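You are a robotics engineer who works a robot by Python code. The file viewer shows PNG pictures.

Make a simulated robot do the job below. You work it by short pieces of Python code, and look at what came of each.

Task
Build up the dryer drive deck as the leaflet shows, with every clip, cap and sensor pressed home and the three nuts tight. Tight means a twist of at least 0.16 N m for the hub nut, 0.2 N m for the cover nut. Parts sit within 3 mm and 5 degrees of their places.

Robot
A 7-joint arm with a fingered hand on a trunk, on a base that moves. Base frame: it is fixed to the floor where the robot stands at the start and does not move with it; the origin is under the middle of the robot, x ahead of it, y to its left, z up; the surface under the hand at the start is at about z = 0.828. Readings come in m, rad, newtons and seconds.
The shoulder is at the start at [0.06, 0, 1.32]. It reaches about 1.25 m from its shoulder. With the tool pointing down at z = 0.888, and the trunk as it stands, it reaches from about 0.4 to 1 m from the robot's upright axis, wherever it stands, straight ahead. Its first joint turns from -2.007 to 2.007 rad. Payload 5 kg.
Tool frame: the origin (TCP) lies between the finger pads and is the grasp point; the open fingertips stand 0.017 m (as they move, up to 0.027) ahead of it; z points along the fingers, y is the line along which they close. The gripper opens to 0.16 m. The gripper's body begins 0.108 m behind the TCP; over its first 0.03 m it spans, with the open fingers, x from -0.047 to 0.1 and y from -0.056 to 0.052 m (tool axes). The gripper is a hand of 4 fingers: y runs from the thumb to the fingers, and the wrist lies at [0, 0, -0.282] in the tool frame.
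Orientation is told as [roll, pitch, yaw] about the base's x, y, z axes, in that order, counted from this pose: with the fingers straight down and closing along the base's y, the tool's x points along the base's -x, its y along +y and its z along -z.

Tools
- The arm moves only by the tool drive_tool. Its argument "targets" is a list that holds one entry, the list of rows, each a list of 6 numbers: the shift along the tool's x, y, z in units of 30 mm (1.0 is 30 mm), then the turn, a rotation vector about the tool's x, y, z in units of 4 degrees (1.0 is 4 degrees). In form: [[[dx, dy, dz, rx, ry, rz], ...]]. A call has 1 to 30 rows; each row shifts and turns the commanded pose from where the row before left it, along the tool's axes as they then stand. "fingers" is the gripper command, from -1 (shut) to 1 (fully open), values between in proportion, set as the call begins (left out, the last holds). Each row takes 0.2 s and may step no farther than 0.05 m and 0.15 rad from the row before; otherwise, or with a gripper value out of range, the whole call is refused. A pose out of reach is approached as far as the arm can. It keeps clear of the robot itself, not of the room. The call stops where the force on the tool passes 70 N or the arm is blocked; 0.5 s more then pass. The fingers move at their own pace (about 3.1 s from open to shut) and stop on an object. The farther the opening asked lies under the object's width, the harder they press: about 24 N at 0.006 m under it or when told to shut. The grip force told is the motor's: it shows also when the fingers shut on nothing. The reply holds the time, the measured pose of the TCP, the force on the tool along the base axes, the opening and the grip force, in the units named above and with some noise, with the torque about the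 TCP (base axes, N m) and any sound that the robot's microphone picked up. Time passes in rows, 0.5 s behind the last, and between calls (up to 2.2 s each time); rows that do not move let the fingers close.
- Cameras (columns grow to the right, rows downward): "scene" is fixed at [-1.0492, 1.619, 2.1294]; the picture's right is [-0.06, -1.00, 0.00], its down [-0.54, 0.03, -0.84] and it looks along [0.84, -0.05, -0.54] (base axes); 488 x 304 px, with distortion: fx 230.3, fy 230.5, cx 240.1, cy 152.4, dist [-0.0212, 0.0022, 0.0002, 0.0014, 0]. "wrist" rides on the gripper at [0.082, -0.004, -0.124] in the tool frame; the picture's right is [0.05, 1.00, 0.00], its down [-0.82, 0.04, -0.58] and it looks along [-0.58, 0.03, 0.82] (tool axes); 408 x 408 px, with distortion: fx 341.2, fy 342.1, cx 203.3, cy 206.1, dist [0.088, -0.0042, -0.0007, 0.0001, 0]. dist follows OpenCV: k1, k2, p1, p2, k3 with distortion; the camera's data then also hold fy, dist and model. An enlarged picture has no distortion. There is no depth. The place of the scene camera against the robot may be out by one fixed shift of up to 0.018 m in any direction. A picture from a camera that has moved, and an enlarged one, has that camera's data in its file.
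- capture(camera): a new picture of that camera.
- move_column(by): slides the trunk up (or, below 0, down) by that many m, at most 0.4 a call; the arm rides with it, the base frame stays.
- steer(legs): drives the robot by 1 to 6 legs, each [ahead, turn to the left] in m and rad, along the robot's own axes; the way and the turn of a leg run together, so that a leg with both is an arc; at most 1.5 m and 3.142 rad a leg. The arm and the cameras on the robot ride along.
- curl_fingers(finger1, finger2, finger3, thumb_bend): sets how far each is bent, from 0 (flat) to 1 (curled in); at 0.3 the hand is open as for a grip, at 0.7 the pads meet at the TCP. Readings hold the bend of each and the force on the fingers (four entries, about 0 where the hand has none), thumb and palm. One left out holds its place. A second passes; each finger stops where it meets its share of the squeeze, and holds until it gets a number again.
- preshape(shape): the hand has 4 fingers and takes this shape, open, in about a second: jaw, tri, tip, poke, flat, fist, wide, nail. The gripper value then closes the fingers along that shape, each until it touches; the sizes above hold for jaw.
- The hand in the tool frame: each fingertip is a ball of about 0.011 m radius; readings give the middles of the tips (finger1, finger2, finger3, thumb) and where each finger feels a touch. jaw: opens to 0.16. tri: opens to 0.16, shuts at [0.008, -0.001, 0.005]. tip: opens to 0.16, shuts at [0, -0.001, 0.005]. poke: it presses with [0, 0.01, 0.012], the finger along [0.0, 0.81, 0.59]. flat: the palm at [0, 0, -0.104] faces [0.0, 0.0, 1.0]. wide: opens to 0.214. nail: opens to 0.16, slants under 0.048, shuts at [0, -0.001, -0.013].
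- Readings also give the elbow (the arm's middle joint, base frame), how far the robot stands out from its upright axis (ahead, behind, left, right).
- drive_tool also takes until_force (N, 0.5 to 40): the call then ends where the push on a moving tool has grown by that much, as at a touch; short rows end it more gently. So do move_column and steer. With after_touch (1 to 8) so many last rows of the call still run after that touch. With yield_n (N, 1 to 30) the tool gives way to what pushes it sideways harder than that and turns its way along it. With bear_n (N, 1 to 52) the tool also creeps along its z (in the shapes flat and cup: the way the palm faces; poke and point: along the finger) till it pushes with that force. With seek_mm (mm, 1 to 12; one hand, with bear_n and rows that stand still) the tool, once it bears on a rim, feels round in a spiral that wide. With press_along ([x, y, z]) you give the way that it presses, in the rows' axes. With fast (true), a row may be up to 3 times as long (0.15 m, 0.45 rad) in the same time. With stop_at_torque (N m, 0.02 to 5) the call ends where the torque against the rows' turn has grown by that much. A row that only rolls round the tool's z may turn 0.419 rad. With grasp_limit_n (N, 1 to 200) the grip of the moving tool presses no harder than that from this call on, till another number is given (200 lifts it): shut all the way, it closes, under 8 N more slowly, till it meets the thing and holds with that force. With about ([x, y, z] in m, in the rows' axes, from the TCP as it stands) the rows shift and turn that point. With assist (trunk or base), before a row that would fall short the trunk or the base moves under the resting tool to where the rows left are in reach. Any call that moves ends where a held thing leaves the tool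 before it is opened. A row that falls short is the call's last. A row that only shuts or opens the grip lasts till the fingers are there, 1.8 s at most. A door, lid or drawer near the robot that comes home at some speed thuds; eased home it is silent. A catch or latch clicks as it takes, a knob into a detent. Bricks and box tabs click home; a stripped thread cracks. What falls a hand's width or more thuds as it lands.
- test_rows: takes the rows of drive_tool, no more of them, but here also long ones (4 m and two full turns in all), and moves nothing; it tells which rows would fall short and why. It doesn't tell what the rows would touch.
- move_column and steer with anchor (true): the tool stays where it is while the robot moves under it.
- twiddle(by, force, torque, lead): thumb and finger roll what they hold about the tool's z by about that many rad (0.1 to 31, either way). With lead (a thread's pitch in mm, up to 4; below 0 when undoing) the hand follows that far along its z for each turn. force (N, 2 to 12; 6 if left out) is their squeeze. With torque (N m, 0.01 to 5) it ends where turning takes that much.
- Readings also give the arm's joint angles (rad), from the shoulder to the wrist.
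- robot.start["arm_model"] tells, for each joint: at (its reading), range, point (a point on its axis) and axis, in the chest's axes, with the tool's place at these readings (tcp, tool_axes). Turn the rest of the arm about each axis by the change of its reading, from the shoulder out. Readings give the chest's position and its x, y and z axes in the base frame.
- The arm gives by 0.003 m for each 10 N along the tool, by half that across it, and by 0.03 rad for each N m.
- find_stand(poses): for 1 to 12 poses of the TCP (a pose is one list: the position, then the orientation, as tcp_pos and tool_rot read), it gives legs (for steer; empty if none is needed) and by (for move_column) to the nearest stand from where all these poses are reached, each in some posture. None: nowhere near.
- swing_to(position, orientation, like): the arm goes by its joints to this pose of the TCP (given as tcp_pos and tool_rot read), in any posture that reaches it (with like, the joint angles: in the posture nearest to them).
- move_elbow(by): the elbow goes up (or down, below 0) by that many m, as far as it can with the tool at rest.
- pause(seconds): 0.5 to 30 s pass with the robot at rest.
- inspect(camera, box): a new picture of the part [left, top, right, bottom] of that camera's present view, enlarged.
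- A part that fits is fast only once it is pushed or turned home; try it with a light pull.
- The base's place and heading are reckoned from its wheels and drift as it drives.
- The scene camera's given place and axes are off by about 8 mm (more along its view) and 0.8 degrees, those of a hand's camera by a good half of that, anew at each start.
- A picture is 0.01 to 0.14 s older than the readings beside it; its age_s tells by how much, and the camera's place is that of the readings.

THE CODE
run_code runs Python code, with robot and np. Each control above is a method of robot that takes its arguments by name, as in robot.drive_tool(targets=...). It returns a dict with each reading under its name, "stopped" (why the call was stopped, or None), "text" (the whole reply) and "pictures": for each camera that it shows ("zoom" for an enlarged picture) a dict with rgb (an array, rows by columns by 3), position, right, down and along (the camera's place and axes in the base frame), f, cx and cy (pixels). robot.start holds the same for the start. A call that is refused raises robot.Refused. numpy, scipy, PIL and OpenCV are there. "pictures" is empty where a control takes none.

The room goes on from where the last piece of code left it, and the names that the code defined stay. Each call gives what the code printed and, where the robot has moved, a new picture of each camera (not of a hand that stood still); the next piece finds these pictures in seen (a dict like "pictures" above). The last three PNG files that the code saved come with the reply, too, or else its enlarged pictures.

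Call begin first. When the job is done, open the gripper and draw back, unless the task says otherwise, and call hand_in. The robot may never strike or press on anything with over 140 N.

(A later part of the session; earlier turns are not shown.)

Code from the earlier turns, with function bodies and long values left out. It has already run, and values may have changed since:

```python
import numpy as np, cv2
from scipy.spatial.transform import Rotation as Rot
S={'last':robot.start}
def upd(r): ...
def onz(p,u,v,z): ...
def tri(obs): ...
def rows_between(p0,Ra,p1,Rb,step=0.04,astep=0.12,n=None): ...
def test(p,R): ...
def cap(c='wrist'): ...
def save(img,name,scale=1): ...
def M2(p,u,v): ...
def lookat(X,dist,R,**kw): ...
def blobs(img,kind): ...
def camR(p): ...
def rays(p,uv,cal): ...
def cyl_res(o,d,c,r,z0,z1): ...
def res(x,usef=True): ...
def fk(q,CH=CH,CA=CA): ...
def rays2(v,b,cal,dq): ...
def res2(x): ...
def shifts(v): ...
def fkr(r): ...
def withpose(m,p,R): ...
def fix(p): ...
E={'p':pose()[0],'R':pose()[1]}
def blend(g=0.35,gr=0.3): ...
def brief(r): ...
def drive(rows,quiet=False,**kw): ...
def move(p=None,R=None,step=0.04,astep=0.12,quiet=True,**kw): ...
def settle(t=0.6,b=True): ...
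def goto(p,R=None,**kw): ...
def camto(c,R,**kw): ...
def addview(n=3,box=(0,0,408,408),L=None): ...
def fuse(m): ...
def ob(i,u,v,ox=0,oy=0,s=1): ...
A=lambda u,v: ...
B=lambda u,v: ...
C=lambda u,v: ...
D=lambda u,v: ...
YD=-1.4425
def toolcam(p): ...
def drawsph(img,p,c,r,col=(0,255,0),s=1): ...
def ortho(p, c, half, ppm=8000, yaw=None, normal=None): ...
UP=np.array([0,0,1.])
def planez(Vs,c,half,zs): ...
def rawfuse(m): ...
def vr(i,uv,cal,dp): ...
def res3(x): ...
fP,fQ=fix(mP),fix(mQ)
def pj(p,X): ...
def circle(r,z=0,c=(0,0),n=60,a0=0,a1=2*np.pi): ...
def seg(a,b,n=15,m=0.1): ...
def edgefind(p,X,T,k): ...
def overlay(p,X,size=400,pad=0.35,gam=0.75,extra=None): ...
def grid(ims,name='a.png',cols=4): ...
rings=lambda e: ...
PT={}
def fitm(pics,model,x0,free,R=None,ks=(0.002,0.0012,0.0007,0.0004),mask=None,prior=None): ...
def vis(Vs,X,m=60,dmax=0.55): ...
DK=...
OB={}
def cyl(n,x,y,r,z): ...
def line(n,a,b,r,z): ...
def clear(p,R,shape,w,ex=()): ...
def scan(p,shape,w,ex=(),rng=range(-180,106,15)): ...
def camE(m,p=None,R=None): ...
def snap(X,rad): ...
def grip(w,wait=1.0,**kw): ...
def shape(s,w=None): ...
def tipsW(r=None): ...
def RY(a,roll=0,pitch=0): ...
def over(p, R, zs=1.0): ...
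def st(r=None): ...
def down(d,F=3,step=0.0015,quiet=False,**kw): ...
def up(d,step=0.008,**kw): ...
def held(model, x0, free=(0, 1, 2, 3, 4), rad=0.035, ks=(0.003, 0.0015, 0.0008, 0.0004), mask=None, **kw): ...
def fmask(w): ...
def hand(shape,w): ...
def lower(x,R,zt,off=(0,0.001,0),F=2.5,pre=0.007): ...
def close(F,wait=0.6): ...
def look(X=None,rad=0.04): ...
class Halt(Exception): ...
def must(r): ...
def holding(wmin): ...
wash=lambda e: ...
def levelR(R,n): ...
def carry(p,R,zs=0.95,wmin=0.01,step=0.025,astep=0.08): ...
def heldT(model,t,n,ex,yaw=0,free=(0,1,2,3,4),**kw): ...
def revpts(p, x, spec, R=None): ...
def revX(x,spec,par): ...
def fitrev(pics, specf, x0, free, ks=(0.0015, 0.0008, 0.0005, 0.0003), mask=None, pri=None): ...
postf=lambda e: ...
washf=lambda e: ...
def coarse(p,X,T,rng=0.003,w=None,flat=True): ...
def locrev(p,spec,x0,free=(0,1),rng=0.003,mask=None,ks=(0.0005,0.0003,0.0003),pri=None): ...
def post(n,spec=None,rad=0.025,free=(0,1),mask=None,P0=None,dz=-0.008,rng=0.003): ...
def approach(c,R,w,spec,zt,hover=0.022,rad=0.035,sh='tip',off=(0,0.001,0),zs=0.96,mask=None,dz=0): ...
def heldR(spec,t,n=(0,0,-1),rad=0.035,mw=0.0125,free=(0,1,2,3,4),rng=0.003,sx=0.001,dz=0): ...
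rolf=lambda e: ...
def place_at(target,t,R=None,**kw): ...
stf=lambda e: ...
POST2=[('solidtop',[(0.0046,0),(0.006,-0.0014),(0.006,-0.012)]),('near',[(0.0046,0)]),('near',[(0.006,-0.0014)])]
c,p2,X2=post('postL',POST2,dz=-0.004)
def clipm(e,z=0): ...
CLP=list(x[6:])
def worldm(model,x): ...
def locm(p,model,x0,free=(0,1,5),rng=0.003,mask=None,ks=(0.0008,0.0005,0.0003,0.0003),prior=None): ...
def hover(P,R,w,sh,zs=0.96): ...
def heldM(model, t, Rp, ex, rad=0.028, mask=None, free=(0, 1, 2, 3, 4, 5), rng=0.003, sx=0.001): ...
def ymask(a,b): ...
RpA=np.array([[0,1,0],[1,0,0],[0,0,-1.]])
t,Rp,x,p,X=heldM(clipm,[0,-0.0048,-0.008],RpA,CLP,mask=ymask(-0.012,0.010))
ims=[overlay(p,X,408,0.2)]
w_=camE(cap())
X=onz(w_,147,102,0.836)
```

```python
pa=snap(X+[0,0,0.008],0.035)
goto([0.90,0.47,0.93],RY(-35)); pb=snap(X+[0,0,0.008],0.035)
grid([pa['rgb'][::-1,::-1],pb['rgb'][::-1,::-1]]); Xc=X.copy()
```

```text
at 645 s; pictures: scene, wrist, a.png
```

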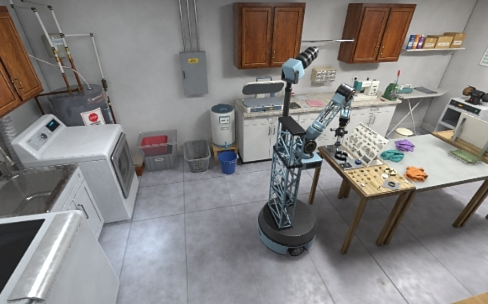

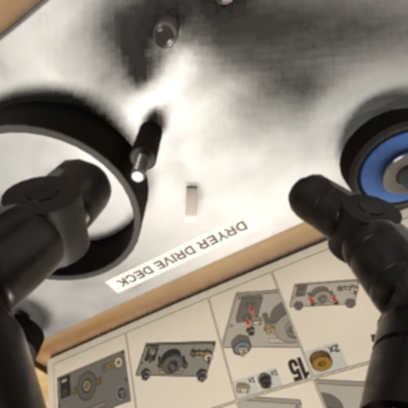

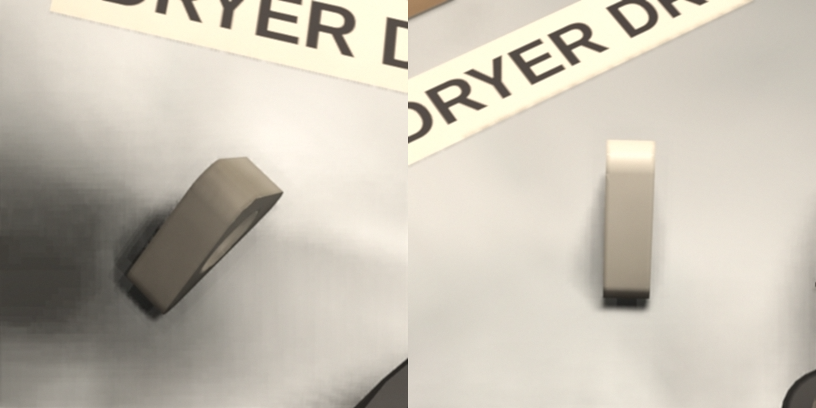

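```python
V,e=tri([(pa,*M2(pa,145,297)),(pb,*M2(pb,218,292))]); print(V,e)
V=onz(pb,*M2(pb,218,292),0.836); Ap=onz(pb,*M2(pb,222,150),0.8575); d=(Ap-V)[:2]; print(V,Ap,np.linalg.norm(d),np.degrees(np.arctan2(d[1],d[0])-YD))
ang=np.degrees(np.arctan2(d[1],d[0])-YD); cc=V[:2]+d/np.linalg.norm(d)*0.0138
R=RY(ang,roll=2); print(cc,clear(np.array([*cc,0.856]),R,'tip',0.026), clear(np.array([0.915,0.455,0.856]),R,'tip',0.045))
```

```text
[0.87329055 0.4288563  0.84055787] [array([0.5, 1.2]), array([-1. , -0.5])]
[0.87209333 0.42619566 0.836     ] [0.86601322 0.41350733 0.8575    ] 0.014069873820805113 -32.95408906200603
[0.86612984 0.41375071] (-13.8, 'housing', 'thumb') (-15.0, 'DstudL', 'thumb')
at 645 s; pictures: none, as the robot has not moved
```

```python
nn=np.array([np.cos(YD+np.radians(ang+90)),np.sin(YD+np.radians(ang+90)),0]); S0=np.array([*cc,0.8545])-nn*0.0175
IDLE=[(.122,-.013)]
res_=[]
for yw in range(-40,100,10):
  for rl in(-15,0,10,20):
    for pt in(-15,0,15):
      for w in(0.05,0.08):
        for who,tp in(('thumb',[0,-(w/2+.013),.004]),('f2',[0,w/2+.011,.006])):
            R=RY(yw,rl,pt); P=S0-R@tp
            c1=clear(P,R,'tip',w); 
            if c1[0]<0: continue
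            c2=clear(P+nn*0.014,R,'tip',w); H,nm=hand('tip',w);zz=((H[:,:3]@R.T+P)[:,2]-H[:,3]).min()-0.832
            res_.append((min(c1[0],c2[0],zz*1000),yw,rl,pt,w,who,c1,c2))
res_.sort(key=lambda a:-a[0]); 
for a in res_[:12]: print(a)
```

```text
(5.0, -20, -15, 0, 0.05, 'f2', (5.0, 'housing', 'f2'), (6.1, 'DpostL', 'f1'))
(5.0, -20, 0, 0, 0.05, 'f2', (5.0, 'housing', 'f2'), (7.2, 'housing', 'thumb'))
(5.0, 10, -15, 0, 0.08, 'f2', (5.0, 'housing', 'f2'), (11.9, 'housing', 'thumb'))
(5.0, 10, 0, 0, 0.08, 'f2', (5.0, 'housing', 'f2'), (11.3, 'housing', 'thumb'))
(5.0, 10, 0, 15, 0.08, 'f2', (5.0, 'housing', 'f2'), (11.8, 'housing', 'thumb'))
(5.0, 20, -15, 0, 0.08, 'f2', (5.0, 'housing', 'f2'), (18.3, 'DpostL', 'f3'))
(5.0, 20, 0, 0, 0.05, 'f2', (5.0, 'housing', 'thumb'), (10.4, 'DpostL', 'f3'))
(5.0, 20, 0, 15, 0.05, 'f2', (5.0, 'housing', 'f2'), (7.0, 'DpostL', 'f3'))
(5.0, 20, 0, 15, 0.08, 'f2', (5.0, 'housing', 'f2'), (17.5, 'DpostL', 'f3'))
(5.0, 30, -15, 0, 0.05, 'f2', (5.0, 'housing', 'f2'), (15.6, 'Dpivot', 'f1'))
(5.0, 30, 0, 0, 0.05, 'f2', (5.0, 'housing', 'f2'), (17.2, 'DstudL', 'f1'))
(5.0, 30, 0, 15, 0.05, 'f2', (5.0, 'housing', 'f2'), (17.9, 'DpostL', 'f3'))
at 645 s; pictures: none, as the robot has not moved
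```

```python
w=0.05; R=RY(30); P=S0-R@[0,w/2+.0105,.006]
hover([P[0],P[1],0.90],R,w,'tip',0.93); print(S['last']['fingertips'])
must(down(0.90-P[2],2.5,step=0.003,quiet=True)); st(); ims=[look([*cc,0.845],0.05)]
r=drive(rows_between(E['p'],R,E['p']+nn*0.014,R,0.001),until_force=3); settle(1.0,False); ims.append(look([*cc,0.845],0.05))
must(up(0.05,0.015)); settle(); ims.append(look(np.array([*cc,0.84])+nn*0.015,0.04)); grid(ims)
```

```text
[[0.0301, 0.1231, -0.0136], [-0.0004, 0.0353, 0.006], [-0.03, 0.1251, -0.0154], [0.0004, -0.0387, 0.0032]]
  w 0.0508 g 0.0 ff [0.0, 0.0, 0.1, 0.1, 0.0, 0.0] tips [-0.0004, 0.0353, 0.006] [0.0004, -0.0387, 0.0032] F [0.1, 0.4, 0.6] touch None tcp [0.8214, 0.3998, 0.8593]
t 661.0 pos [0.8348, 0.3934, 0.8611] rot [0.003, 0.005, -0.919] F [-0.5, 0.7, 1.1] T [-0.02, 0.01, -0.01] w 0.0508 g 0.1
at 664 s; pictures: scene, wrist, a.png
```

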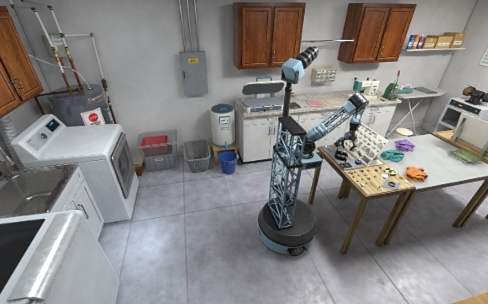

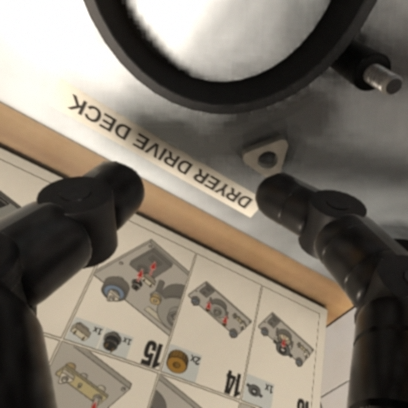

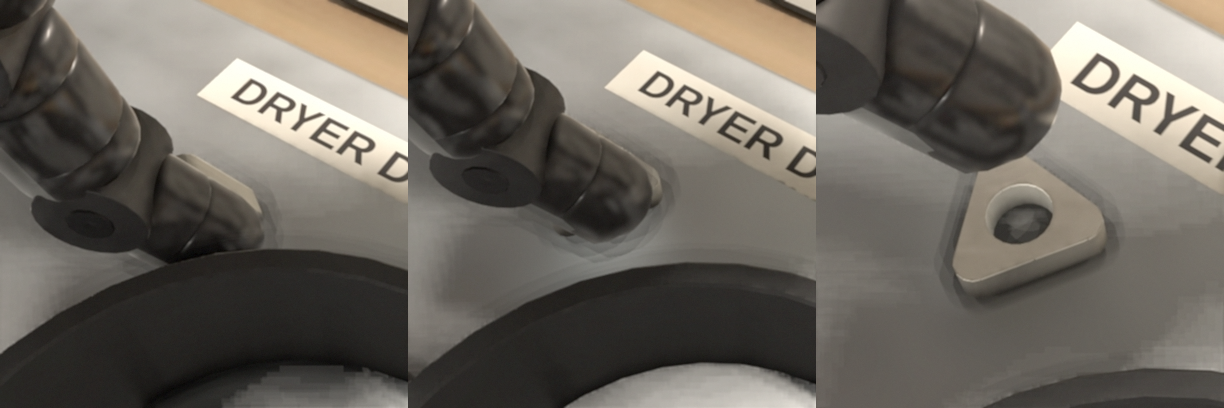

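```python
pl=snap(np.array([*cc,0.84])+nn*0.015,0.04); c0=onz(pl,*M2(pl,1019-816,210),0.840)
goto([c0[0],c0[1]+0.005,0.91],RY(0)); p=snap(c0,0.03)
best=None
for yw in(35,45,55,65):
    x,X,q=locm(p,clipm,[*c0,0,0,YD+np.radians(yw),*CLP],ks=(0.0015,0.0008,0.0004,0.0003))
    if best is None or q[0]*q[1]>best[2][0]*best[2][1]: best=(x,X,q)
x,X,q=best; ap=np.degrees(x[5]-YD); print(x[:3],ap,q); PT['clipA']=x; grid([overlay(p,X)])
IDLE=[(.116,-.008),(.109,-.003)]
for k in range(6):
    yw=(ap-90+60*k+180)%360-180; R=RY(yw,1); sg=1 if k%2==0 else -1
    P=x[:3]+R@[0,0.002+0.003*sg,0]; print(round(yw),'finger on apex' if sg>0 else 'thumb on apex',clear(np.array([P[0],P[1],0.831]),R,'nail',0.034))
```

```text
[0.87815724 0.4086293  0.84      ] 56.29363179170965 (0.93, 113)
-34 finger on apex (-14.3, 'housing', 'thumb')
26 thumb on apex (-1.1, 'DpostL', 'f3')
86 finger on apex (-12.0, 'Dpivot', 'f3')
146 thumb on apex (-12.2, 'housing', 'f2')
-154 finger on apex (8.6, 'leaflet', 'f1')
-94 thumb on apex (-13.3, 'DstudL', 'thumb')
at 666 s; pictures: scene, wrist, a.png
```

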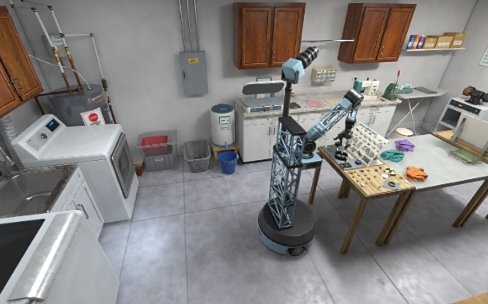

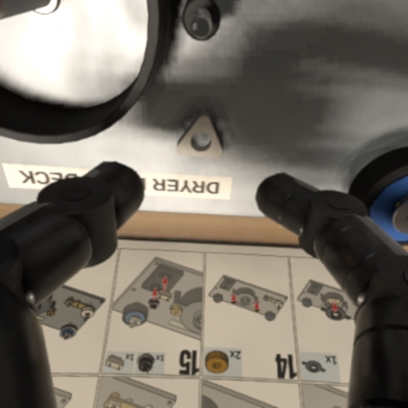

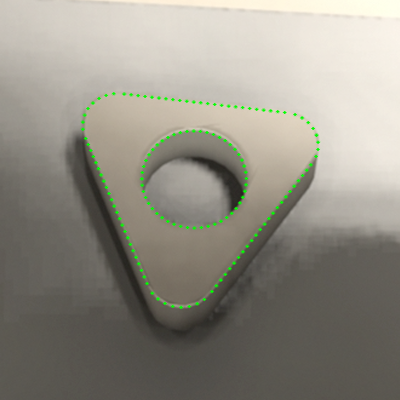

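```python
RpB=np.array([[0,-1,0],[-1,0,0],[0,0,-1.]])  # apex toward thumb
x0=PT['clipA']; R=RY(29,roll=1.0); OFF=(0,-0.0015,0)
P=x0[:3]+R@OFF; hover([P[0],P[1],0.885],R,0.034,'nail',0.91)
p=snap(x0[:3],0.028); x,X,q=locm(p,clipm,x0); print((x-x0)[:6].round(4),q)
if q[0]<0.6: grid([overlay(p,X)]); raise Halt('fit')
r=lower(x,R,0.828,off=OFF,F=2.5,pre=0.008); print(r['stopped'])
close(3,1.5); holding(0.012); ims=[look(x[:3],0.025)]
must(up(0.004,0.001)); t=np.array([0,0.001,-0.0085]);Rp=RpB
for i in range(7):
    r=settle(3,False); st()
    if r['width']<0.012: break
    if i in(0,3,6): t,Rp,x,p,X=heldM(clipm,t,Rp,CLP,mask=ymask(-0.012,0.009),free=(0,1,3,4,5)); ims.append(overlay(p,X,408,0.3))
grid(ims)
```

```text
[0.0005 0.0007 0.     0.     0.     0.0036] (0.68, 104)
t 681.8 pos [0.8758, 0.4084, 0.8305] rot [0.014, -0.001, -0.937] F [0.0, -0.1, 1.8] T [0.02, 0.0, 0.0] w 0.0341 g 0.0 STOP stopped in row 8: the force on the tool changed by as much as was asked; the commanded pose now lies on the row's line, as far along as the tool got
   > touch: [-, [0.0013, 0.0214, -0.0013], -, [0.0004, -0.0295, -0.0017]]
   > stopped in row 8: the force on the tool changed by as much as was asked; the commanded pose now lies on the row's line, as far along as the tool got
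  w 0.0341 g 0.0 ff [0.0, 0.8, 0.0, 0.0, 0.3, 0.0] tips [0.0003, 0.0267, -0.0117] [0.0008, -0.0307, -0.015] F [0.0, -0.1, 1.8] touch [None, [0.0013, 0.0214, -0.0013], None, [0.0004, -0.0295, -0.0017]] tcp [0.8758, 0.4084, 0.8305]
stopped in row 8: the force on the tool changed by as much as was asked; the commanded pose now lies on the row's line, as far along as the tool got
  w 0.0201 g 3.2 ff [0.8, 2.1, 2.0, 0.0, 2.0, 0.0] tips [-0.0003, 0.0189, -0.0111] [-0.0002, -0.0251, -0.0143] F [1.13, 0.82, 3.03] touch [[0.0299, 0.1145, 0.002], [-0.0007, 0.0111, -0.0087], [-0.03, 0.1128, 0.0026], [-0.0013, -0.0143, -0.0091]] tcp [0.8763, 0.409, 0.8317]
  w 0.0201 g 2.6 ff [0.1, 2.2, 0.5, 0.1, 2.0, 0.1] tips [-0.0003, 0.0189, -0.0111] [-0.0002, -0.0251, -0.0143] F [0.27, 0.27, 0.6] touch [None, [-0.0015, 0.011, -0.0098], [-0.0303, 0.1109, 0.0051], [-0.001, -0.0144, -0.0088]] tcp [0.8761, 0.4067, 0.8353]
  held at [-0.79  0.58 -8.51] normal [ 0.044 -0.029 -0.999] tilt 3.0 x-axis angle from tool y 178.8 (0.88, 68)
  w 0.0201 g 2.9 ff [0.0, 2.1, 0.5, 0.0, 2.0, 0.1] tips [-0.0003, 0.0189, -0.0111] [-0.0002, -0.0251, -0.0143] F [0.03, 0.03, 0.62] touch [None, [-0.0015, 0.0109, -0.0097], [-0.0297, 0.1104, 0.0052], [0.0, -0.0154, -0.0096]] tcp [0.8761, 0.4067, 0.8353]
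  w 0.0192 g 3.2 ff [0.0, 2.4, 0.5, 0.0, 2.2, 0.1] tips [-0.0003, 0.0189, -0.0111] [-0.0002, -0.0251, -0.0143] F [-0.01, 0.16, 0.39] touch [None, [-0.0011, 0.0108, -0.0076], [-0.0307, 0.1107, 0.0051], [-0.0013, -0.0152, -0.0081]] tcp [0.8761, 0.4067, 0.8353]
  w 0.0189 g 3.3 ff [0.0, 2.4, 0.6, 0.0, 2.2, 0.1] tips [-0.0012, 0.0195, -0.01] [-0.0002, -0.0251, -0.0143] F [0.05, -0.01, 0.44] touch [None, [-0.0013, 0.0107, -0.0078], [-0.0302, 0.1109, 0.0051], [-0.0013, -0.0143, -0.0084]] tcp [0.8761, 0.4067, 0.8353]
  held at [-0.29  0.92 -8.5 ] normal [ 0.035 -0.035 -0.999] tilt 2.9 x-axis angle from tool y 178.6 (0.79, 85)
  w 0.019 g 2.9 ff [0.0, 2.8, 0.6, 0.0, 2.5, 0.0] tips [0.0004, 0.0188, -0.0105] [-0.0002, -0.0251, -0.0143] F [0.13, -0.02, 0.5] touch [None, [-0.0007, 0.0106, -0.0091], [-0.0294, 0.1108, 0.0048], [-0.0008, -0.0152, -0.0082]] tcp [0.8761, 0.4067, 0.8353]
  w 0.0195 g 2.9 ff [0.1, 2.7, 0.6, 0.0, 2.7, 0.0] tips [0.0004, 0.0188, -0.0105] [-0.0003, -0.0245, -0.0149] F [0.17, 0.07, 0.65] touch [None, [-0.0013, 0.0117, -0.0084], [-0.0299, 0.1107, 0.0055], [-0.0002, -0.0148, -0.0084]] tcp [0.8761, 0.4067, 0.8353]
  w 0.0195 g 3.0 ff [0.0, 2.7, 0.5, 0.0, 2.6, 0.0] tips [0.0004, 0.0188, -0.0105] [-0.0003, -0.0245, -0.0149] F [0.02, 0.04, 0.5] touch [None, [-0.0014, 0.0108, -0.0078], [-0.0299, 0.1107, 0.0048], [-0.0004, -0.0152, -0.0086]] tcp [0.8761, 0.4067, 0.8353]
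  held at [-0.65  1.   -8.5 ] normal [ 0.036  0.005 -0.999] tilt 2.1 x-axis angle from tool y 178.7 (0.8, 79)
at 707 s; pictures: scene, wrist, a.png
```

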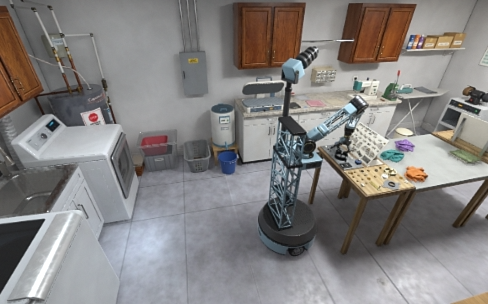

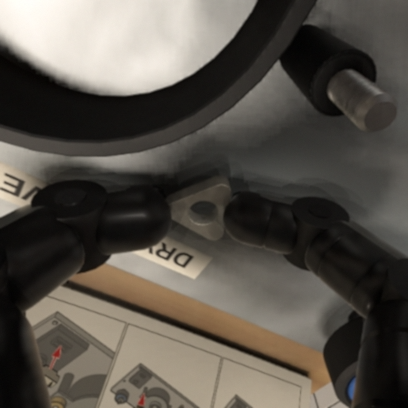

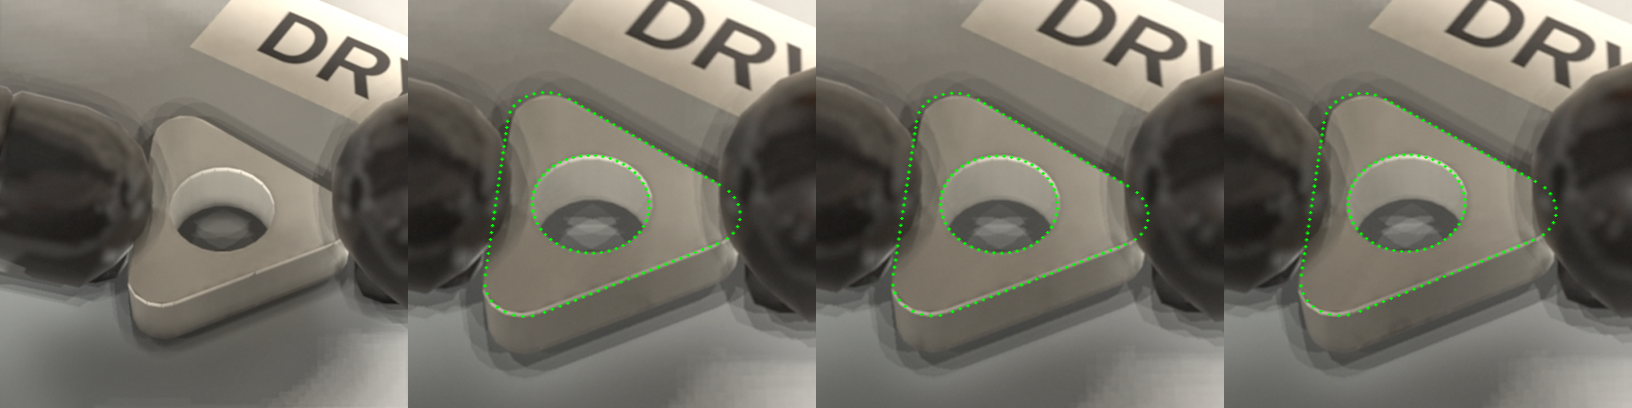

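```python
R=RY(-30,roll=1.0)
must(up(0.09,0.01)); holding(0.012)
carry([*DK['postL'][:2],0.922],R,0.92,0.012,step=0.015,astep=0.08); st()
t,Rp,x,p,X=heldM(clipm,t,Rp,CLP,mask=ymask(-0.012,0.009),free=(0,1,3,4,5)); ims=[overlay(p,X,408,0.2)]
print('apex dir',np.degrees(x[5]-YD)%120)
c,p2,X2=post('postL',POST2,dz=-0.004); ims.append(overlay(p2,X2,408,0.3))
da=(np.degrees(x[5]-YD)+60)%120-60; R=RY(-30-da,roll=1.0)
tb=t+[0,0,0.008]
must(place_at(c+[0,0,0.002],tb,R,step=0.008)); holding(0.012); ims.append(look(c,0.03))
r=down(0.008,3,step=0.0005); st(); print('bottom rel. post top',(E['p']+E['R']@tb-c)*1000); ims.append(look(c,0.03)); grid(ims)
```

```text
w 0.0195 g 2.7 ff [0.0, 2.5, 0.1, 0.0, 2.3, 0.0] tips [-0.0005, 0.0183, -0.0122] [0.0006, -0.0252, -0.014] F [0.25, 0.23, 0.13] touch [None, [-0.0019, 0.0112, -0.0097], None, [-0.0015, -0.0153, -0.0085]] tcp [1.002, 0.4059, 0.9221]
  held at [-0.32  0.38 -8.51] normal [ 0.019  0.002 -1.   ] tilt 1.1 x-axis angle from tool y 176.3 (0.97, 77)
apex dir 116.30128291671187
   postL off [ 0.19 -0.41  0.  ] (0.93, 90)
t 718.4 pos [1.0026, 0.4051, 0.8863] rot [0.015, -0.001, -1.908] F [0.1, 0.5, 0.8] T [0.0, -0.04, -0.03] w 0.0199 g 2.9  
   > touch: [-, [-0.0014, 0.0112, -0.0088], -, [-0.0002, -0.0147, -0.0073]]
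  w 0.0199 g 2.9 ff [0.1, 2.1, 0.0, 0.0, 2.7, 0.1] tips [-0.0005, 0.0183, -0.0122] [0.0006, -0.0252, -0.014] F [0.1, 0.5, 0.8] touch [None, [-0.0014, 0.0112, -0.0088], None, [-0.0002, -0.0147, -0.0073]] tcp [1.0026, 0.4051, 0.8863]
bottom rel. post top [ 0.  0. -6.]
at 718 s; pictures: scene, wrist, a.png
```

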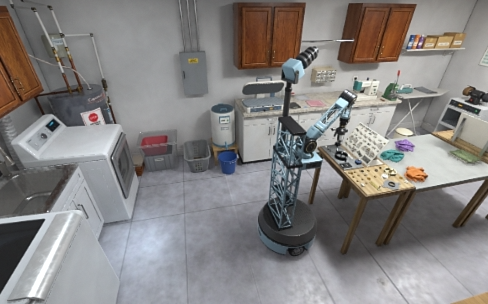

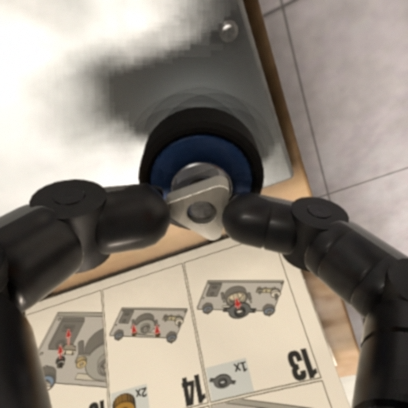

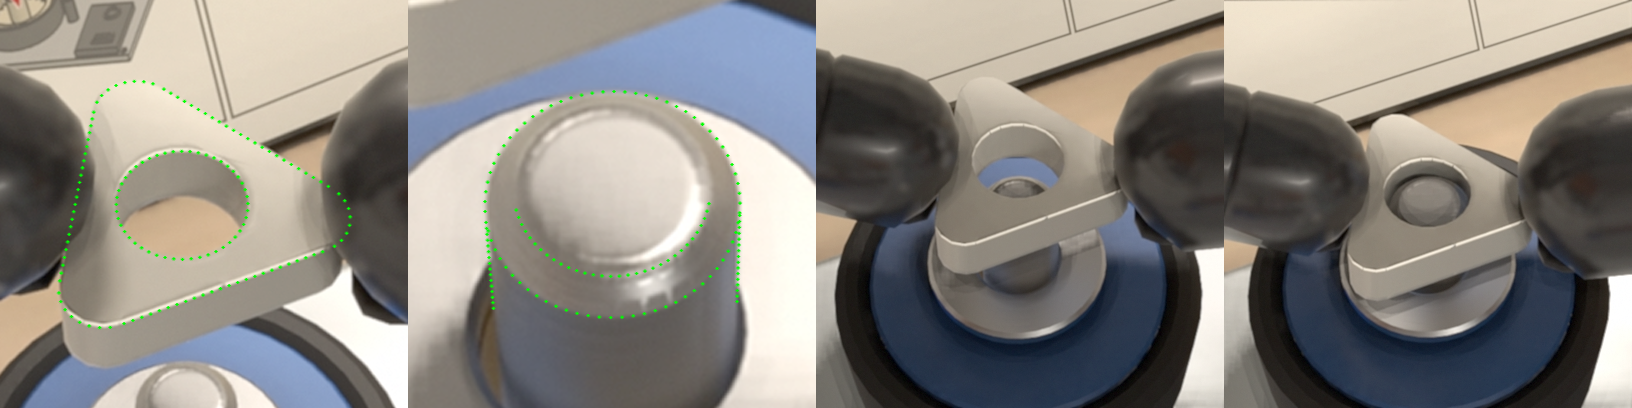

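```python
r=down(0.011,3,step=0.0005); st(); print('bottom rel. post top',(E['p']+E['R']@tb-c)*1000); r=settle(0.5,False); st()
t2,Rp2,x,p,X=heldM(clipm,t,Rp,CLP,mask=ymask(-0.012,0.009),free=(0,1,3,4,5)); print('apex dir',np.degrees(x[5]-YD)%120)
grid([overlay(p,X,500,0.4)])
```

```text
t 723.2 pos [1.0033, 0.4053, 0.8777] rot [0.015, -0.001, -1.908] F [-2.1, 0.5, 1.4] T [0.0, 0.02, 0.05] w 0.0201 g 3.1 STOP stopped in row 22: the force on the tool changed by as much as was asked; the commanded pose now lies on the row's line, as far along as the tool got
   > touch: [-, [-0.0009, 0.0099, -0.0087], -, [0.0, -0.0152, -0.0084]]
   > heard: snap
   > stopped in row 22: the force on the tool changed by as much as was asked; the commanded pose now lies on the row's line, as far along as the tool got
  w 0.0201 g 3.1 ff [0.0, 2.3, 0.0, 0.1, 4.3, 0.1] tips [-0.0005, 0.0183, -0.0122] [-0.0007, -0.0246, -0.0153] F [-2.1, 0.5, 1.4] touch [None, [-0.0009, 0.0099, -0.0087], None, [0.0, -0.0152, -0.0084]] tcp [1.0033, 0.4053, 0.8777]
bottom rel. post top [  1.44764841   0.09096379 -13.38309454]
  w 0.0201 g 3.1 ff [0.0, 2.3, 0.1, 0.1, 4.3, 0.0] tips [-0.0005, 0.0183, -0.0122] [-0.0007, -0.0246, -0.0153] F [-1.55, 1.67, 1.84] touch [None, [-0.0015, 0.0105, -0.0095], None, [0.0004, -0.015, -0.0086]] tcp [1.0033, 0.4053, 0.8777]
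  held at [-0.73  0.42 -8.51] normal [ 0.011  0.043 -0.999] tilt 2.5 x-axis angle from tool y 176.0 (0.93, 71)
apex dir 119.7081396297879
at 724 s; pictures: scene, wrist, a.png
```

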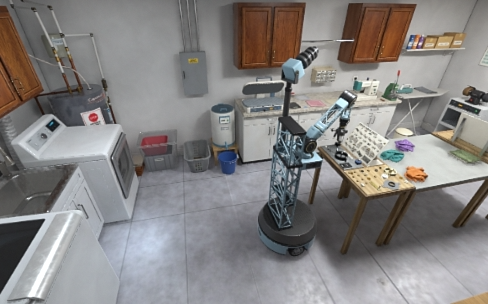

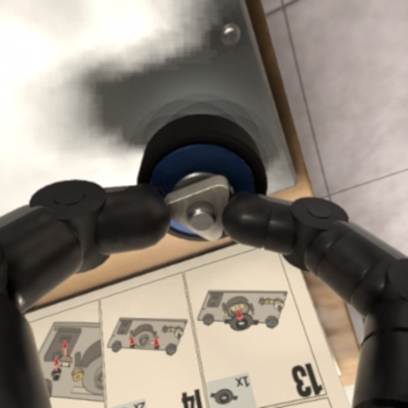

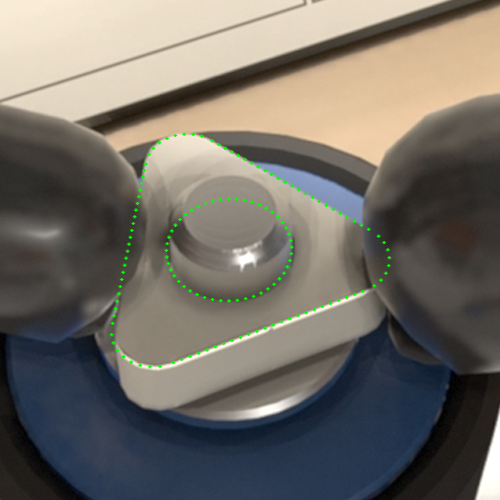

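```python
close(8,0.5)
r=down(0.004,8,step=0.0004); r=settle(0.5,False); st(); z1=r['tcp_pos'][2]
r=down(-0.004,9,step=0.0004); r=settle(0.5,False); st()
ims=[look(c-[0,0,0.006],0.03)]
grip(0.036,1.0); must(up(0.04,0.012)); settle(); ims.append(look(c-[0,0,0.006],0.03)); grid(ims)
```

```text
w 0.0191 g 4.9 ff [0.0, 3.5, 0.0, 0.1, 5.9, 0.1] tips [-0.0005, 0.0183, -0.0122] [-0.0002, -0.0257, -0.0131] F [-2.22, 1.34, 2.78] touch [None, [-0.0011, 0.0108, -0.0089], None, [-0.0006, -0.0151, -0.0091]] tcp [1.0031, 0.4054, 0.8779]
t 727.8 pos [1.0029, 0.4041, 0.8749] rot [0.015, -0.003, -1.908] F [-3.2, 2.4, 9.1] T [-0.01, 0.0, 0.01] w 0.0201 g 7.7  
   > touch: [-, [-0.0011, 0.0101, -0.01], -, [-0.0012, -0.0149, -0.0102]]
  w 0.0203 g 7.5 ff [0.1, 7.6, 0.1, 0.0, 13.1, 0.1] tips [-0.0002, 0.0176, -0.0116] [-0.0002, -0.0261, -0.0154] F [-3.39, 3.16, 9.04] touch [None, [0.0, 0.0109, -0.01], None, [-0.0011, -0.0154, -0.0102]] tcp [1.0029, 0.4041, 0.8749]
t 730.8 pos [1.003, 0.4049, 0.8786] rot [0.015, -0.001, -1.908] F [-0.8, 2.4, 3.9] T [0.02, 0.01, -0.03] w 0.0188 g 5.3  
   > touch: [-, [-0.0005, 0.0101, -0.009], -, [0.0002, -0.015, -0.0088]]
  w 0.0193 g 4.3 ff [0.0, 4.5, 0.0, 0.0, 6.1, 0.0] tips [-0.0002, 0.0176, -0.0116] [-0.0001, -0.025, -0.014] F [-1.21, 1.42, 3.13] touch [None, [-0.001, 0.0114, -0.009], None, [-0.0003, -0.015, -0.0088]] tcp [1.0029, 0.4051, 0.8786]
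at 736 s; pictures: scene, wrist, a.png
```

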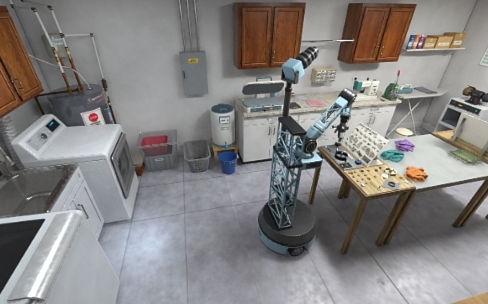

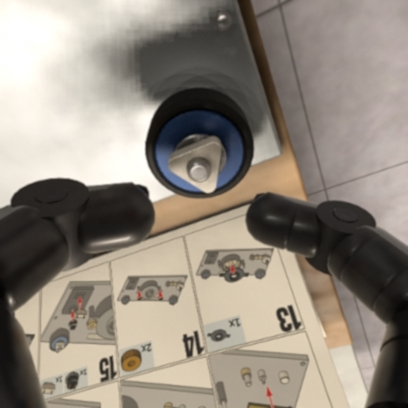

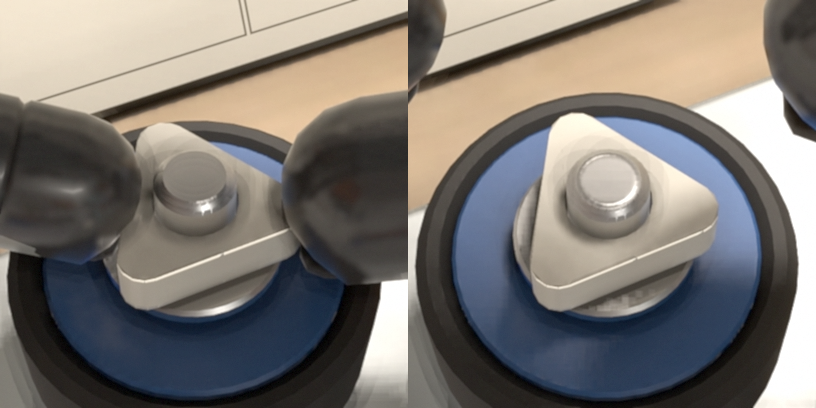

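```python
cyl('DpostL',*DK['postL'][:2],.016,.885)
c0=np.array([0.366,0.068,0.836])
test([0.366,0.075,0.83],RY(-120)); 
over([0.6,0.45,0.98],RY(0),0.97); over([0.36,0.10,0.93],RY(0),0.97); print(S['last']['joint angles'],S['last']['tcp_pos'])
p=snap(c0,0.03); best=None
for yw in(-100,-92,-84):
    x,X,q=locm(p,clipm,[*c0,0,0,YD+np.radians(yw),*CLP],ks=(0.0015,0.0008,0.0004,0.0003))
    if best is None or q[0]*q[1]>best[2][0]*best[2][1]: best=(x,X,q)
x,X,q=best; ap=np.degrees(x[5]-YD); print(x[:3],ap,q); PT['clip3']=x; grid([overlay(p,X)])
for k in range(6):
    yw=(ap-90+60*k+270)%360-270; R=RY(yw,1); sg=1 if k%2==0 else -1
    P=x[:3]+R@[0,0.002+0.003*sg,0]; print(round(yw),'finger on apex' if sg>0 else 'thumb on apex',clear(np.array([P[0],P[1],0.827]),R,'nail',0.034,('clip3',)))
```

```text
every row is in reach
fingertips at the last pose, as now bent (base frame): [[0.348, -0.055, 0.844], [0.357, 0.045, 0.84], [0.293, -0.032, 0.844], [0.38, 0.1, 0.843]]
[0.651, 1.063, 0.553, 1.026, -0.52, 1.176, -1.7] [0.359, 0.0989, 0.9291]
[0.36635512 0.06830521 0.836     ] -89.48580511240542 (0.81, 106)
-179 finger on apex (-11.2, 'nut2', 'thumb')
-119 thumb on apex (15.2, 'nut2', 'thumb')
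-59 finger on apex (17.4, 'cover', 'thumb')
1 thumb on apex (-12.0, 'wheel', 'f1')
61 finger on apex (-12.0, 'cover', 'f1')
-239 thumb on apex (-12.0, 'cover', 'f3')
at 747 s; pictures: scene, wrist, a.png
```

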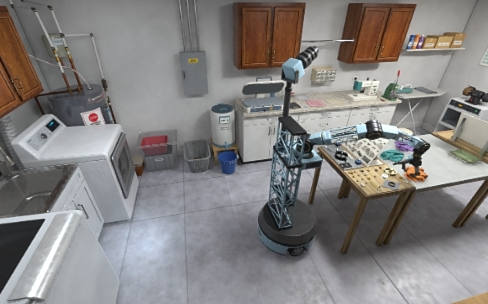

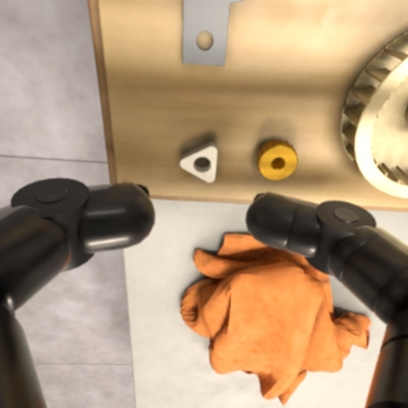

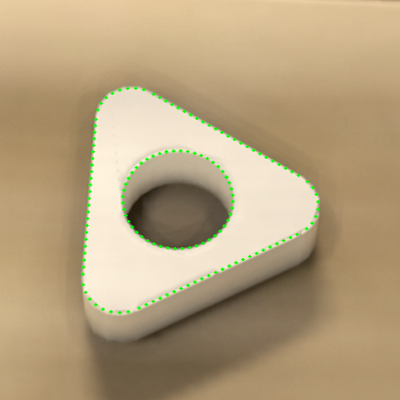

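```python
w_=camE(seen['wrist']); print(tri([(w_,225,233),(fQ,*M2(fQ,1120,205))]),onz(w_,182,310,0.8),onz(w_,195,255,0.8))
x0=PT['clip3']; R=RY(-119.5,roll=1.0); OFF=(0,-0.0012,0)
P=x0[:3]+R@OFF; hover([P[0],P[1],0.87],R,0.034,'nail',0.92)
p=snap(x0[:3],0.028); x,X,q=locm(p,clipm,x0); print((x-x0)[:6].round(4),q)
if q[0]<0.6: grid([overlay(p,X)]); raise Halt('fit')
r=lower(x,R,0.8235,off=OFF,F=2.5,pre=0.009); print(r['stopped'])
ims=[look(x[:3],0.03)]
if not r['stopped'] or r['tcp_pos'][2]>0.829: grid(ims); raise Halt('no touch or early')
close(3,1.5); holding(0.012)
must(up(0.008,0.002)); r=settle(2,False); st()
t,Rp,x,p,X=heldM(clipm,[0,0.001,-0.0085],RpB,CLP,mask=ymask(-0.012,0.009),free=(0,1,3,4,5)); ims.append(overlay(p,X,408,0.3)); grid(ims)
```

```text
(array([ 0.40213832, -0.00763904,  0.81405748]), [array([0.1, 0.1]), array([-0.2, -0.1])]) [ 0.38235793 -0.13788187  0.8       ] [ 0.38207004 -0.05212759  0.8       ]
[-0.0008  0.0004  0.      0.      0.      0.0047] (0.93, 87)
t 759.4 pos [0.3677, 0.0692, 0.8275] rot [0.013, -0.002, 2.754] F [0.7, -0.1, 1.0] T [0.03, -0.02, -0.01] w 0.0331 g 0.0 STOP stopped in row 7: the force on the tool changed by as much as was asked; the commanded pose now lies on the row's line, as far along as the tool got
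   > touch: [-, -, -, [-0.0001, -0.0297, -0.0004]]
   > stopped in row 7: the force on the tool changed by as much as was asked; the commanded pose now lies on the row's line, as far along as the tool got
  w 0.0331 g 0.0 ff [0.1, 0.1, 0.1, 0.0, 0.9, 0.1] tips [0.0002, 0.0266, -0.0121] [0.0006, -0.0301, -0.0146] F [0.7, -0.1, 1.0] touch [None, None, None, [-0.0001, -0.0297, -0.0004]] tcp [0.3677, 0.0692, 0.8275]
stopped in row 7: the force on the tool changed by as much as was asked; the commanded pose now lies on the row's line, as far along as the tool got
  w 0.0197 g 3.3 ff [0.0, 2.4, 0.0, 0.0, 2.4, 0.0] tips [-0.0002, 0.0187, -0.012] [-0.0003, -0.0248, -0.0144] F [-0.24, -0.15, 0.63] touch [None, [-0.0008, 0.0095, -0.0093], None, [-0.0003, -0.0153, -0.0085]] tcp [0.3677, 0.0691, 0.8274]
  w 0.0194 g 3.1 ff [0.1, 2.2, 0.1, 0.1, 2.1, 0.1] tips [-0.0002, 0.0187, -0.012] [-0.0003, -0.0248, -0.0144] F [0.1, -0.08, -0.12] touch [None, [0.0003, 0.0103, -0.0086], None, [-0.0002, -0.0146, -0.0095]] tcp [0.3675, 0.0711, 0.8348]
  held at [-1.03  0.74 -8.5 ] normal [ 0.032 -0.03  -0.999] tilt 2.5 x-axis angle from tool y -177.8 (0.79, 77)
at 766 s; pictures: scene, wrist, a.png
```

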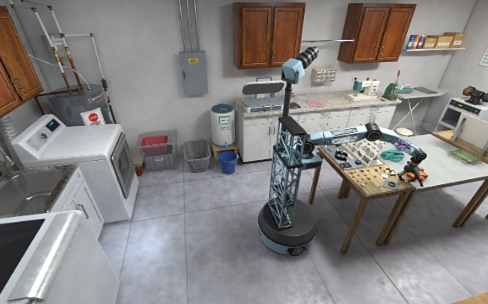

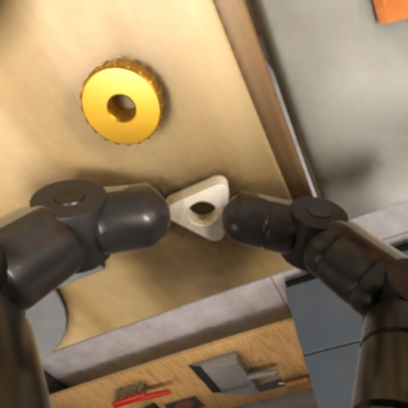

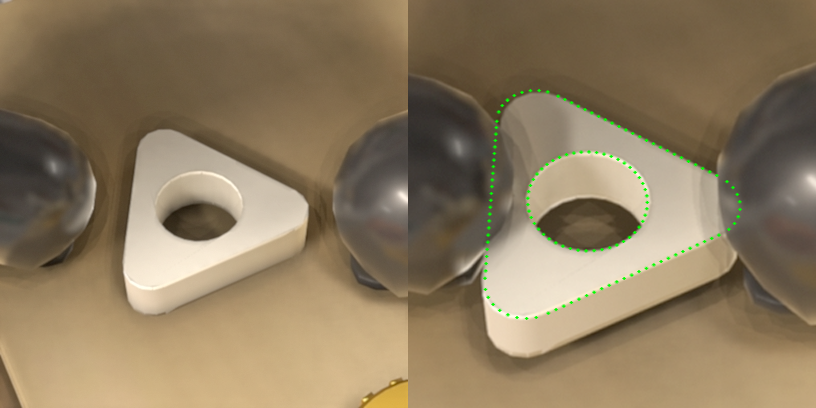

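```python
OB.pop('clip3',None)
def pathclear(pts,sh,w,ex=()):
    p0,Ra=E['p'],E['R'];best=(999,)
    for p1,Rb in pts:
        rv=Rot.from_matrix(Ra.T@Rb).as_rotvec();p1=np.array(p1,float)
        for s_ in np.linspace(0,1,12)[1:]:
            P=p0+(p1-p0)*s_;c_=clear(P,Ra@Rot.from_rotvec(rv*s_).as_matrix(),sh,w,ex)
            if c_[0]<best[0]: best=(*c_,P.round(3))
        p0,Ra=p1,Rb
    return best
must(up(0.055,0.01)); holding(0.012)
R=RY(-150,roll=1.0); pts=[([0.44,0.36,0.905],R),([*DK['postR'][:2],0.922],R)]
pc=pathclear(pts,'nail',0.02); print(pc)
if pc[0]<8: raise Halt('path')
for P,R_ in pts: must(move(P,R_,step=0.018,astep=0.07)); holding(0.012)
must(goto(np.array(pts[-1][0]),R)); st()
t,Rp,x,p,X=heldM(clipm,t,Rp,CLP,mask=ymask(-0.012,0.009),free=(0,1,3,4,5)); ims=[overlay(p,X,408,0.2)]
print('apex dir',np.degrees(x[5]-YD)%120)
c,p2,X2=post('postR',POST2,dz=-0.004); ims.append(overlay(p2,X2,408,0.3))
da=(np.degrees(x[5]-YD)+60)%120-60; R=RY(-150-da,roll=1.0)
tb=t+[0,0,0.008]
must(place_at(c+[0,0,0.002],tb,R,step=0.008)); holding(0.012)
r=down(0.008,3,step=0.0005); st(); print('bottom rel. post top',(E['p']+E['R']@tb-c)*1000); ims.append(look(c,0.03)); grid(ims)
```

```text
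(29.8, 'DpostR', 'thumb', array([0.636, 0.36 , 0.92 ]))
  w 0.0194 g 2.9 ff [0.1, 2.2, 0.1, 0.0, 1.9, 0.1] tips [-0.0002, 0.0187, -0.012] [-0.0003, -0.0248, -0.0144] F [-0.27, -0.11, 0.23] touch [None, [-0.0002, 0.0098, -0.0089], None, [-0.0001, -0.015, -0.009]] tcp [0.6548, 0.3603, 0.9217]
  held at [-0.83  0.81 -8.5 ] normal [ 0.005 -0.017 -1.   ] tilt 1.0 x-axis angle from tool y -179.5 (0.89, 65)
apex dir 0.48715268175985216
   postR off [-0.2   0.07  0.  ] (0.87, 99)
t 781.5 pos [0.6548, 0.3607, 0.8849] rot [0.015, 0.004, 2.219] F [1.2, 0.0, 0.1] T [-0.02, -0.01, -0.02] w 0.0191 g 2.2  
   > touch: [-, [-0.0004, 0.0099, -0.0091], -, [-0.0001, -0.0154, -0.0094]]
  w 0.0191 g 2.2 ff [0.0, 1.9, 0.1, 0.0, 3.2, 0.1] tips [-0.0004, 0.0178, -0.0122] [-0.0003, -0.0248, -0.0144] F [1.2, 0.0, 0.1] touch [None, [-0.0004, 0.0099, -0.0091], None, [-0.0001, -0.0154, -0.0094]] tcp [0.6548, 0.3607, 0.8849]
bottom rel. post top [ 0.  0. -6.]
at 782 s; pictures: scene, wrist, a.png
```

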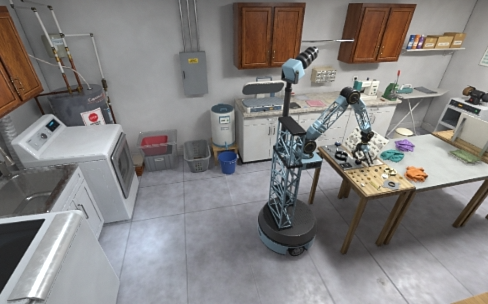

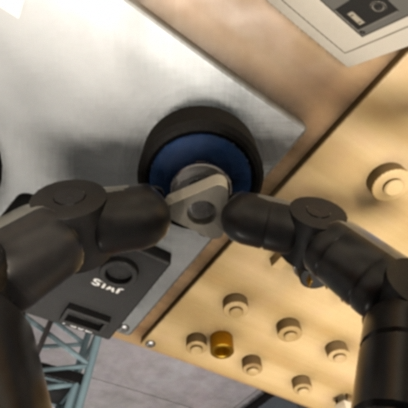

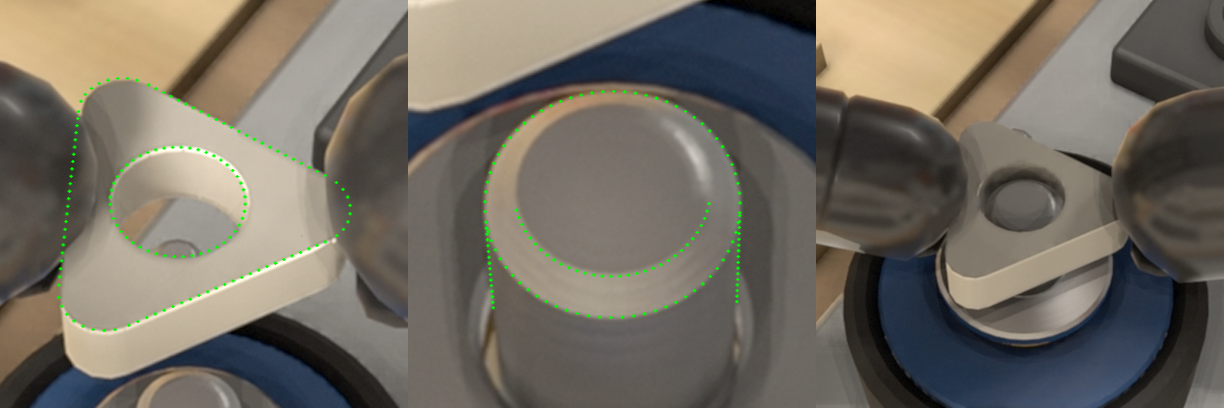

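```python
def press(dmax,Fmax,step=0.001,tb=None,c=None):
    d=0;snapped=False
    while d<dmax-1e-6:
        r=upd(robot.drive_tool(targets=[[[*(E['R'].T@[0,0,-step/2]/0.03),0,0,0]]*2+[[0]*6]*2])); E['p']=E['p']-[0,0,step]; d+=step
        F=r.get('mean force',r['ft_force']); h=[l for l in r['text'].split('\n') if l.startswith('heard')]; snapped|=bool(h)
        print('   cmd z %.4f tcp z %.4f'%(E['p'][2],r['tcp_pos'][2]),'F',F,'w',r['width'],'g',r['grasp_force'],h,r['stopped'] or '')
        if F[2]>Fmax or r['stopped']: break
    return snapped
down(0.004,3,step=0.0005,quiet=True)
press(0.007,3); close(10,0.5); press(0.006,11)
ims=[look(c-[0,0,0.006],0.03)]
up(0.003,0.001); grip(0.036,1.0); must(up(0.04,0.012)); settle(); ims.append(look(c-[0,0,0.006],0.03)); grid(ims); cyl('DpostR',*DK['postR'][:2],.016,.885)
```

```text
cmd z 0.8801 tcp z 0.8806 F [0.67, -0.2, 0.38] w 0.0191 g 3.2 [] 
   cmd z 0.8791 tcp z 0.8792 F [0.25, 0.53, 0.4] w 0.019 g 2.7 [] 
   cmd z 0.8781 tcp z 0.8788 F [1.25, 0.52, 0.53] w 0.019 g 3.0 [] 
   cmd z 0.8771 tcp z 0.8770 F [1.43, 0.96, 0.41] w 0.019 g 2.7 [] 
   cmd z 0.8761 tcp z 0.8769 F [1.11, 0.84, 2.85] w 0.0194 g 3.3 ['heard: snap'] 
   cmd z 0.8751 tcp z 0.8764 F [2.95, 0.73, 4.1] w 0.0196 g 2.9 [] 
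  w 0.0197 g 5.0 ff [0.1, 3.6, 0.0, 0.0, 7.2, 0.1] tips [-0.0004, 0.018, -0.0127] [-0.0001, -0.0249, -0.0162] F [2.18, 0.51, 4.2] touch [None, [0.0, 0.0105, -0.0091], None, [0.0001, -0.0155, -0.0089]] tcp [0.655, 0.3592, 0.8765]
   cmd z 0.8741 tcp z 0.8768 F [1.11, 0.74, 5.6] w 0.0197 g 5.1 [] 
   cmd z 0.8731 tcp z 0.8764 F [1.55, 1.1, 7.23] w 0.02 g 5.4 [] 
   cmd z 0.8721 tcp z 0.8751 F [2.15, 1.02, 8.86] w 0.0205 g 4.6 [] 
   cmd z 0.8711 tcp z 0.8748 F [2.78, 1.19, 10.03] w 0.0202 g 9.6 [] 
   cmd z 0.8701 tcp z 0.8752 F [2.25, 3.71, 12.55] w 0.0206 g 9.5 []
at 802 s; pictures: scene, wrist, a.png
```

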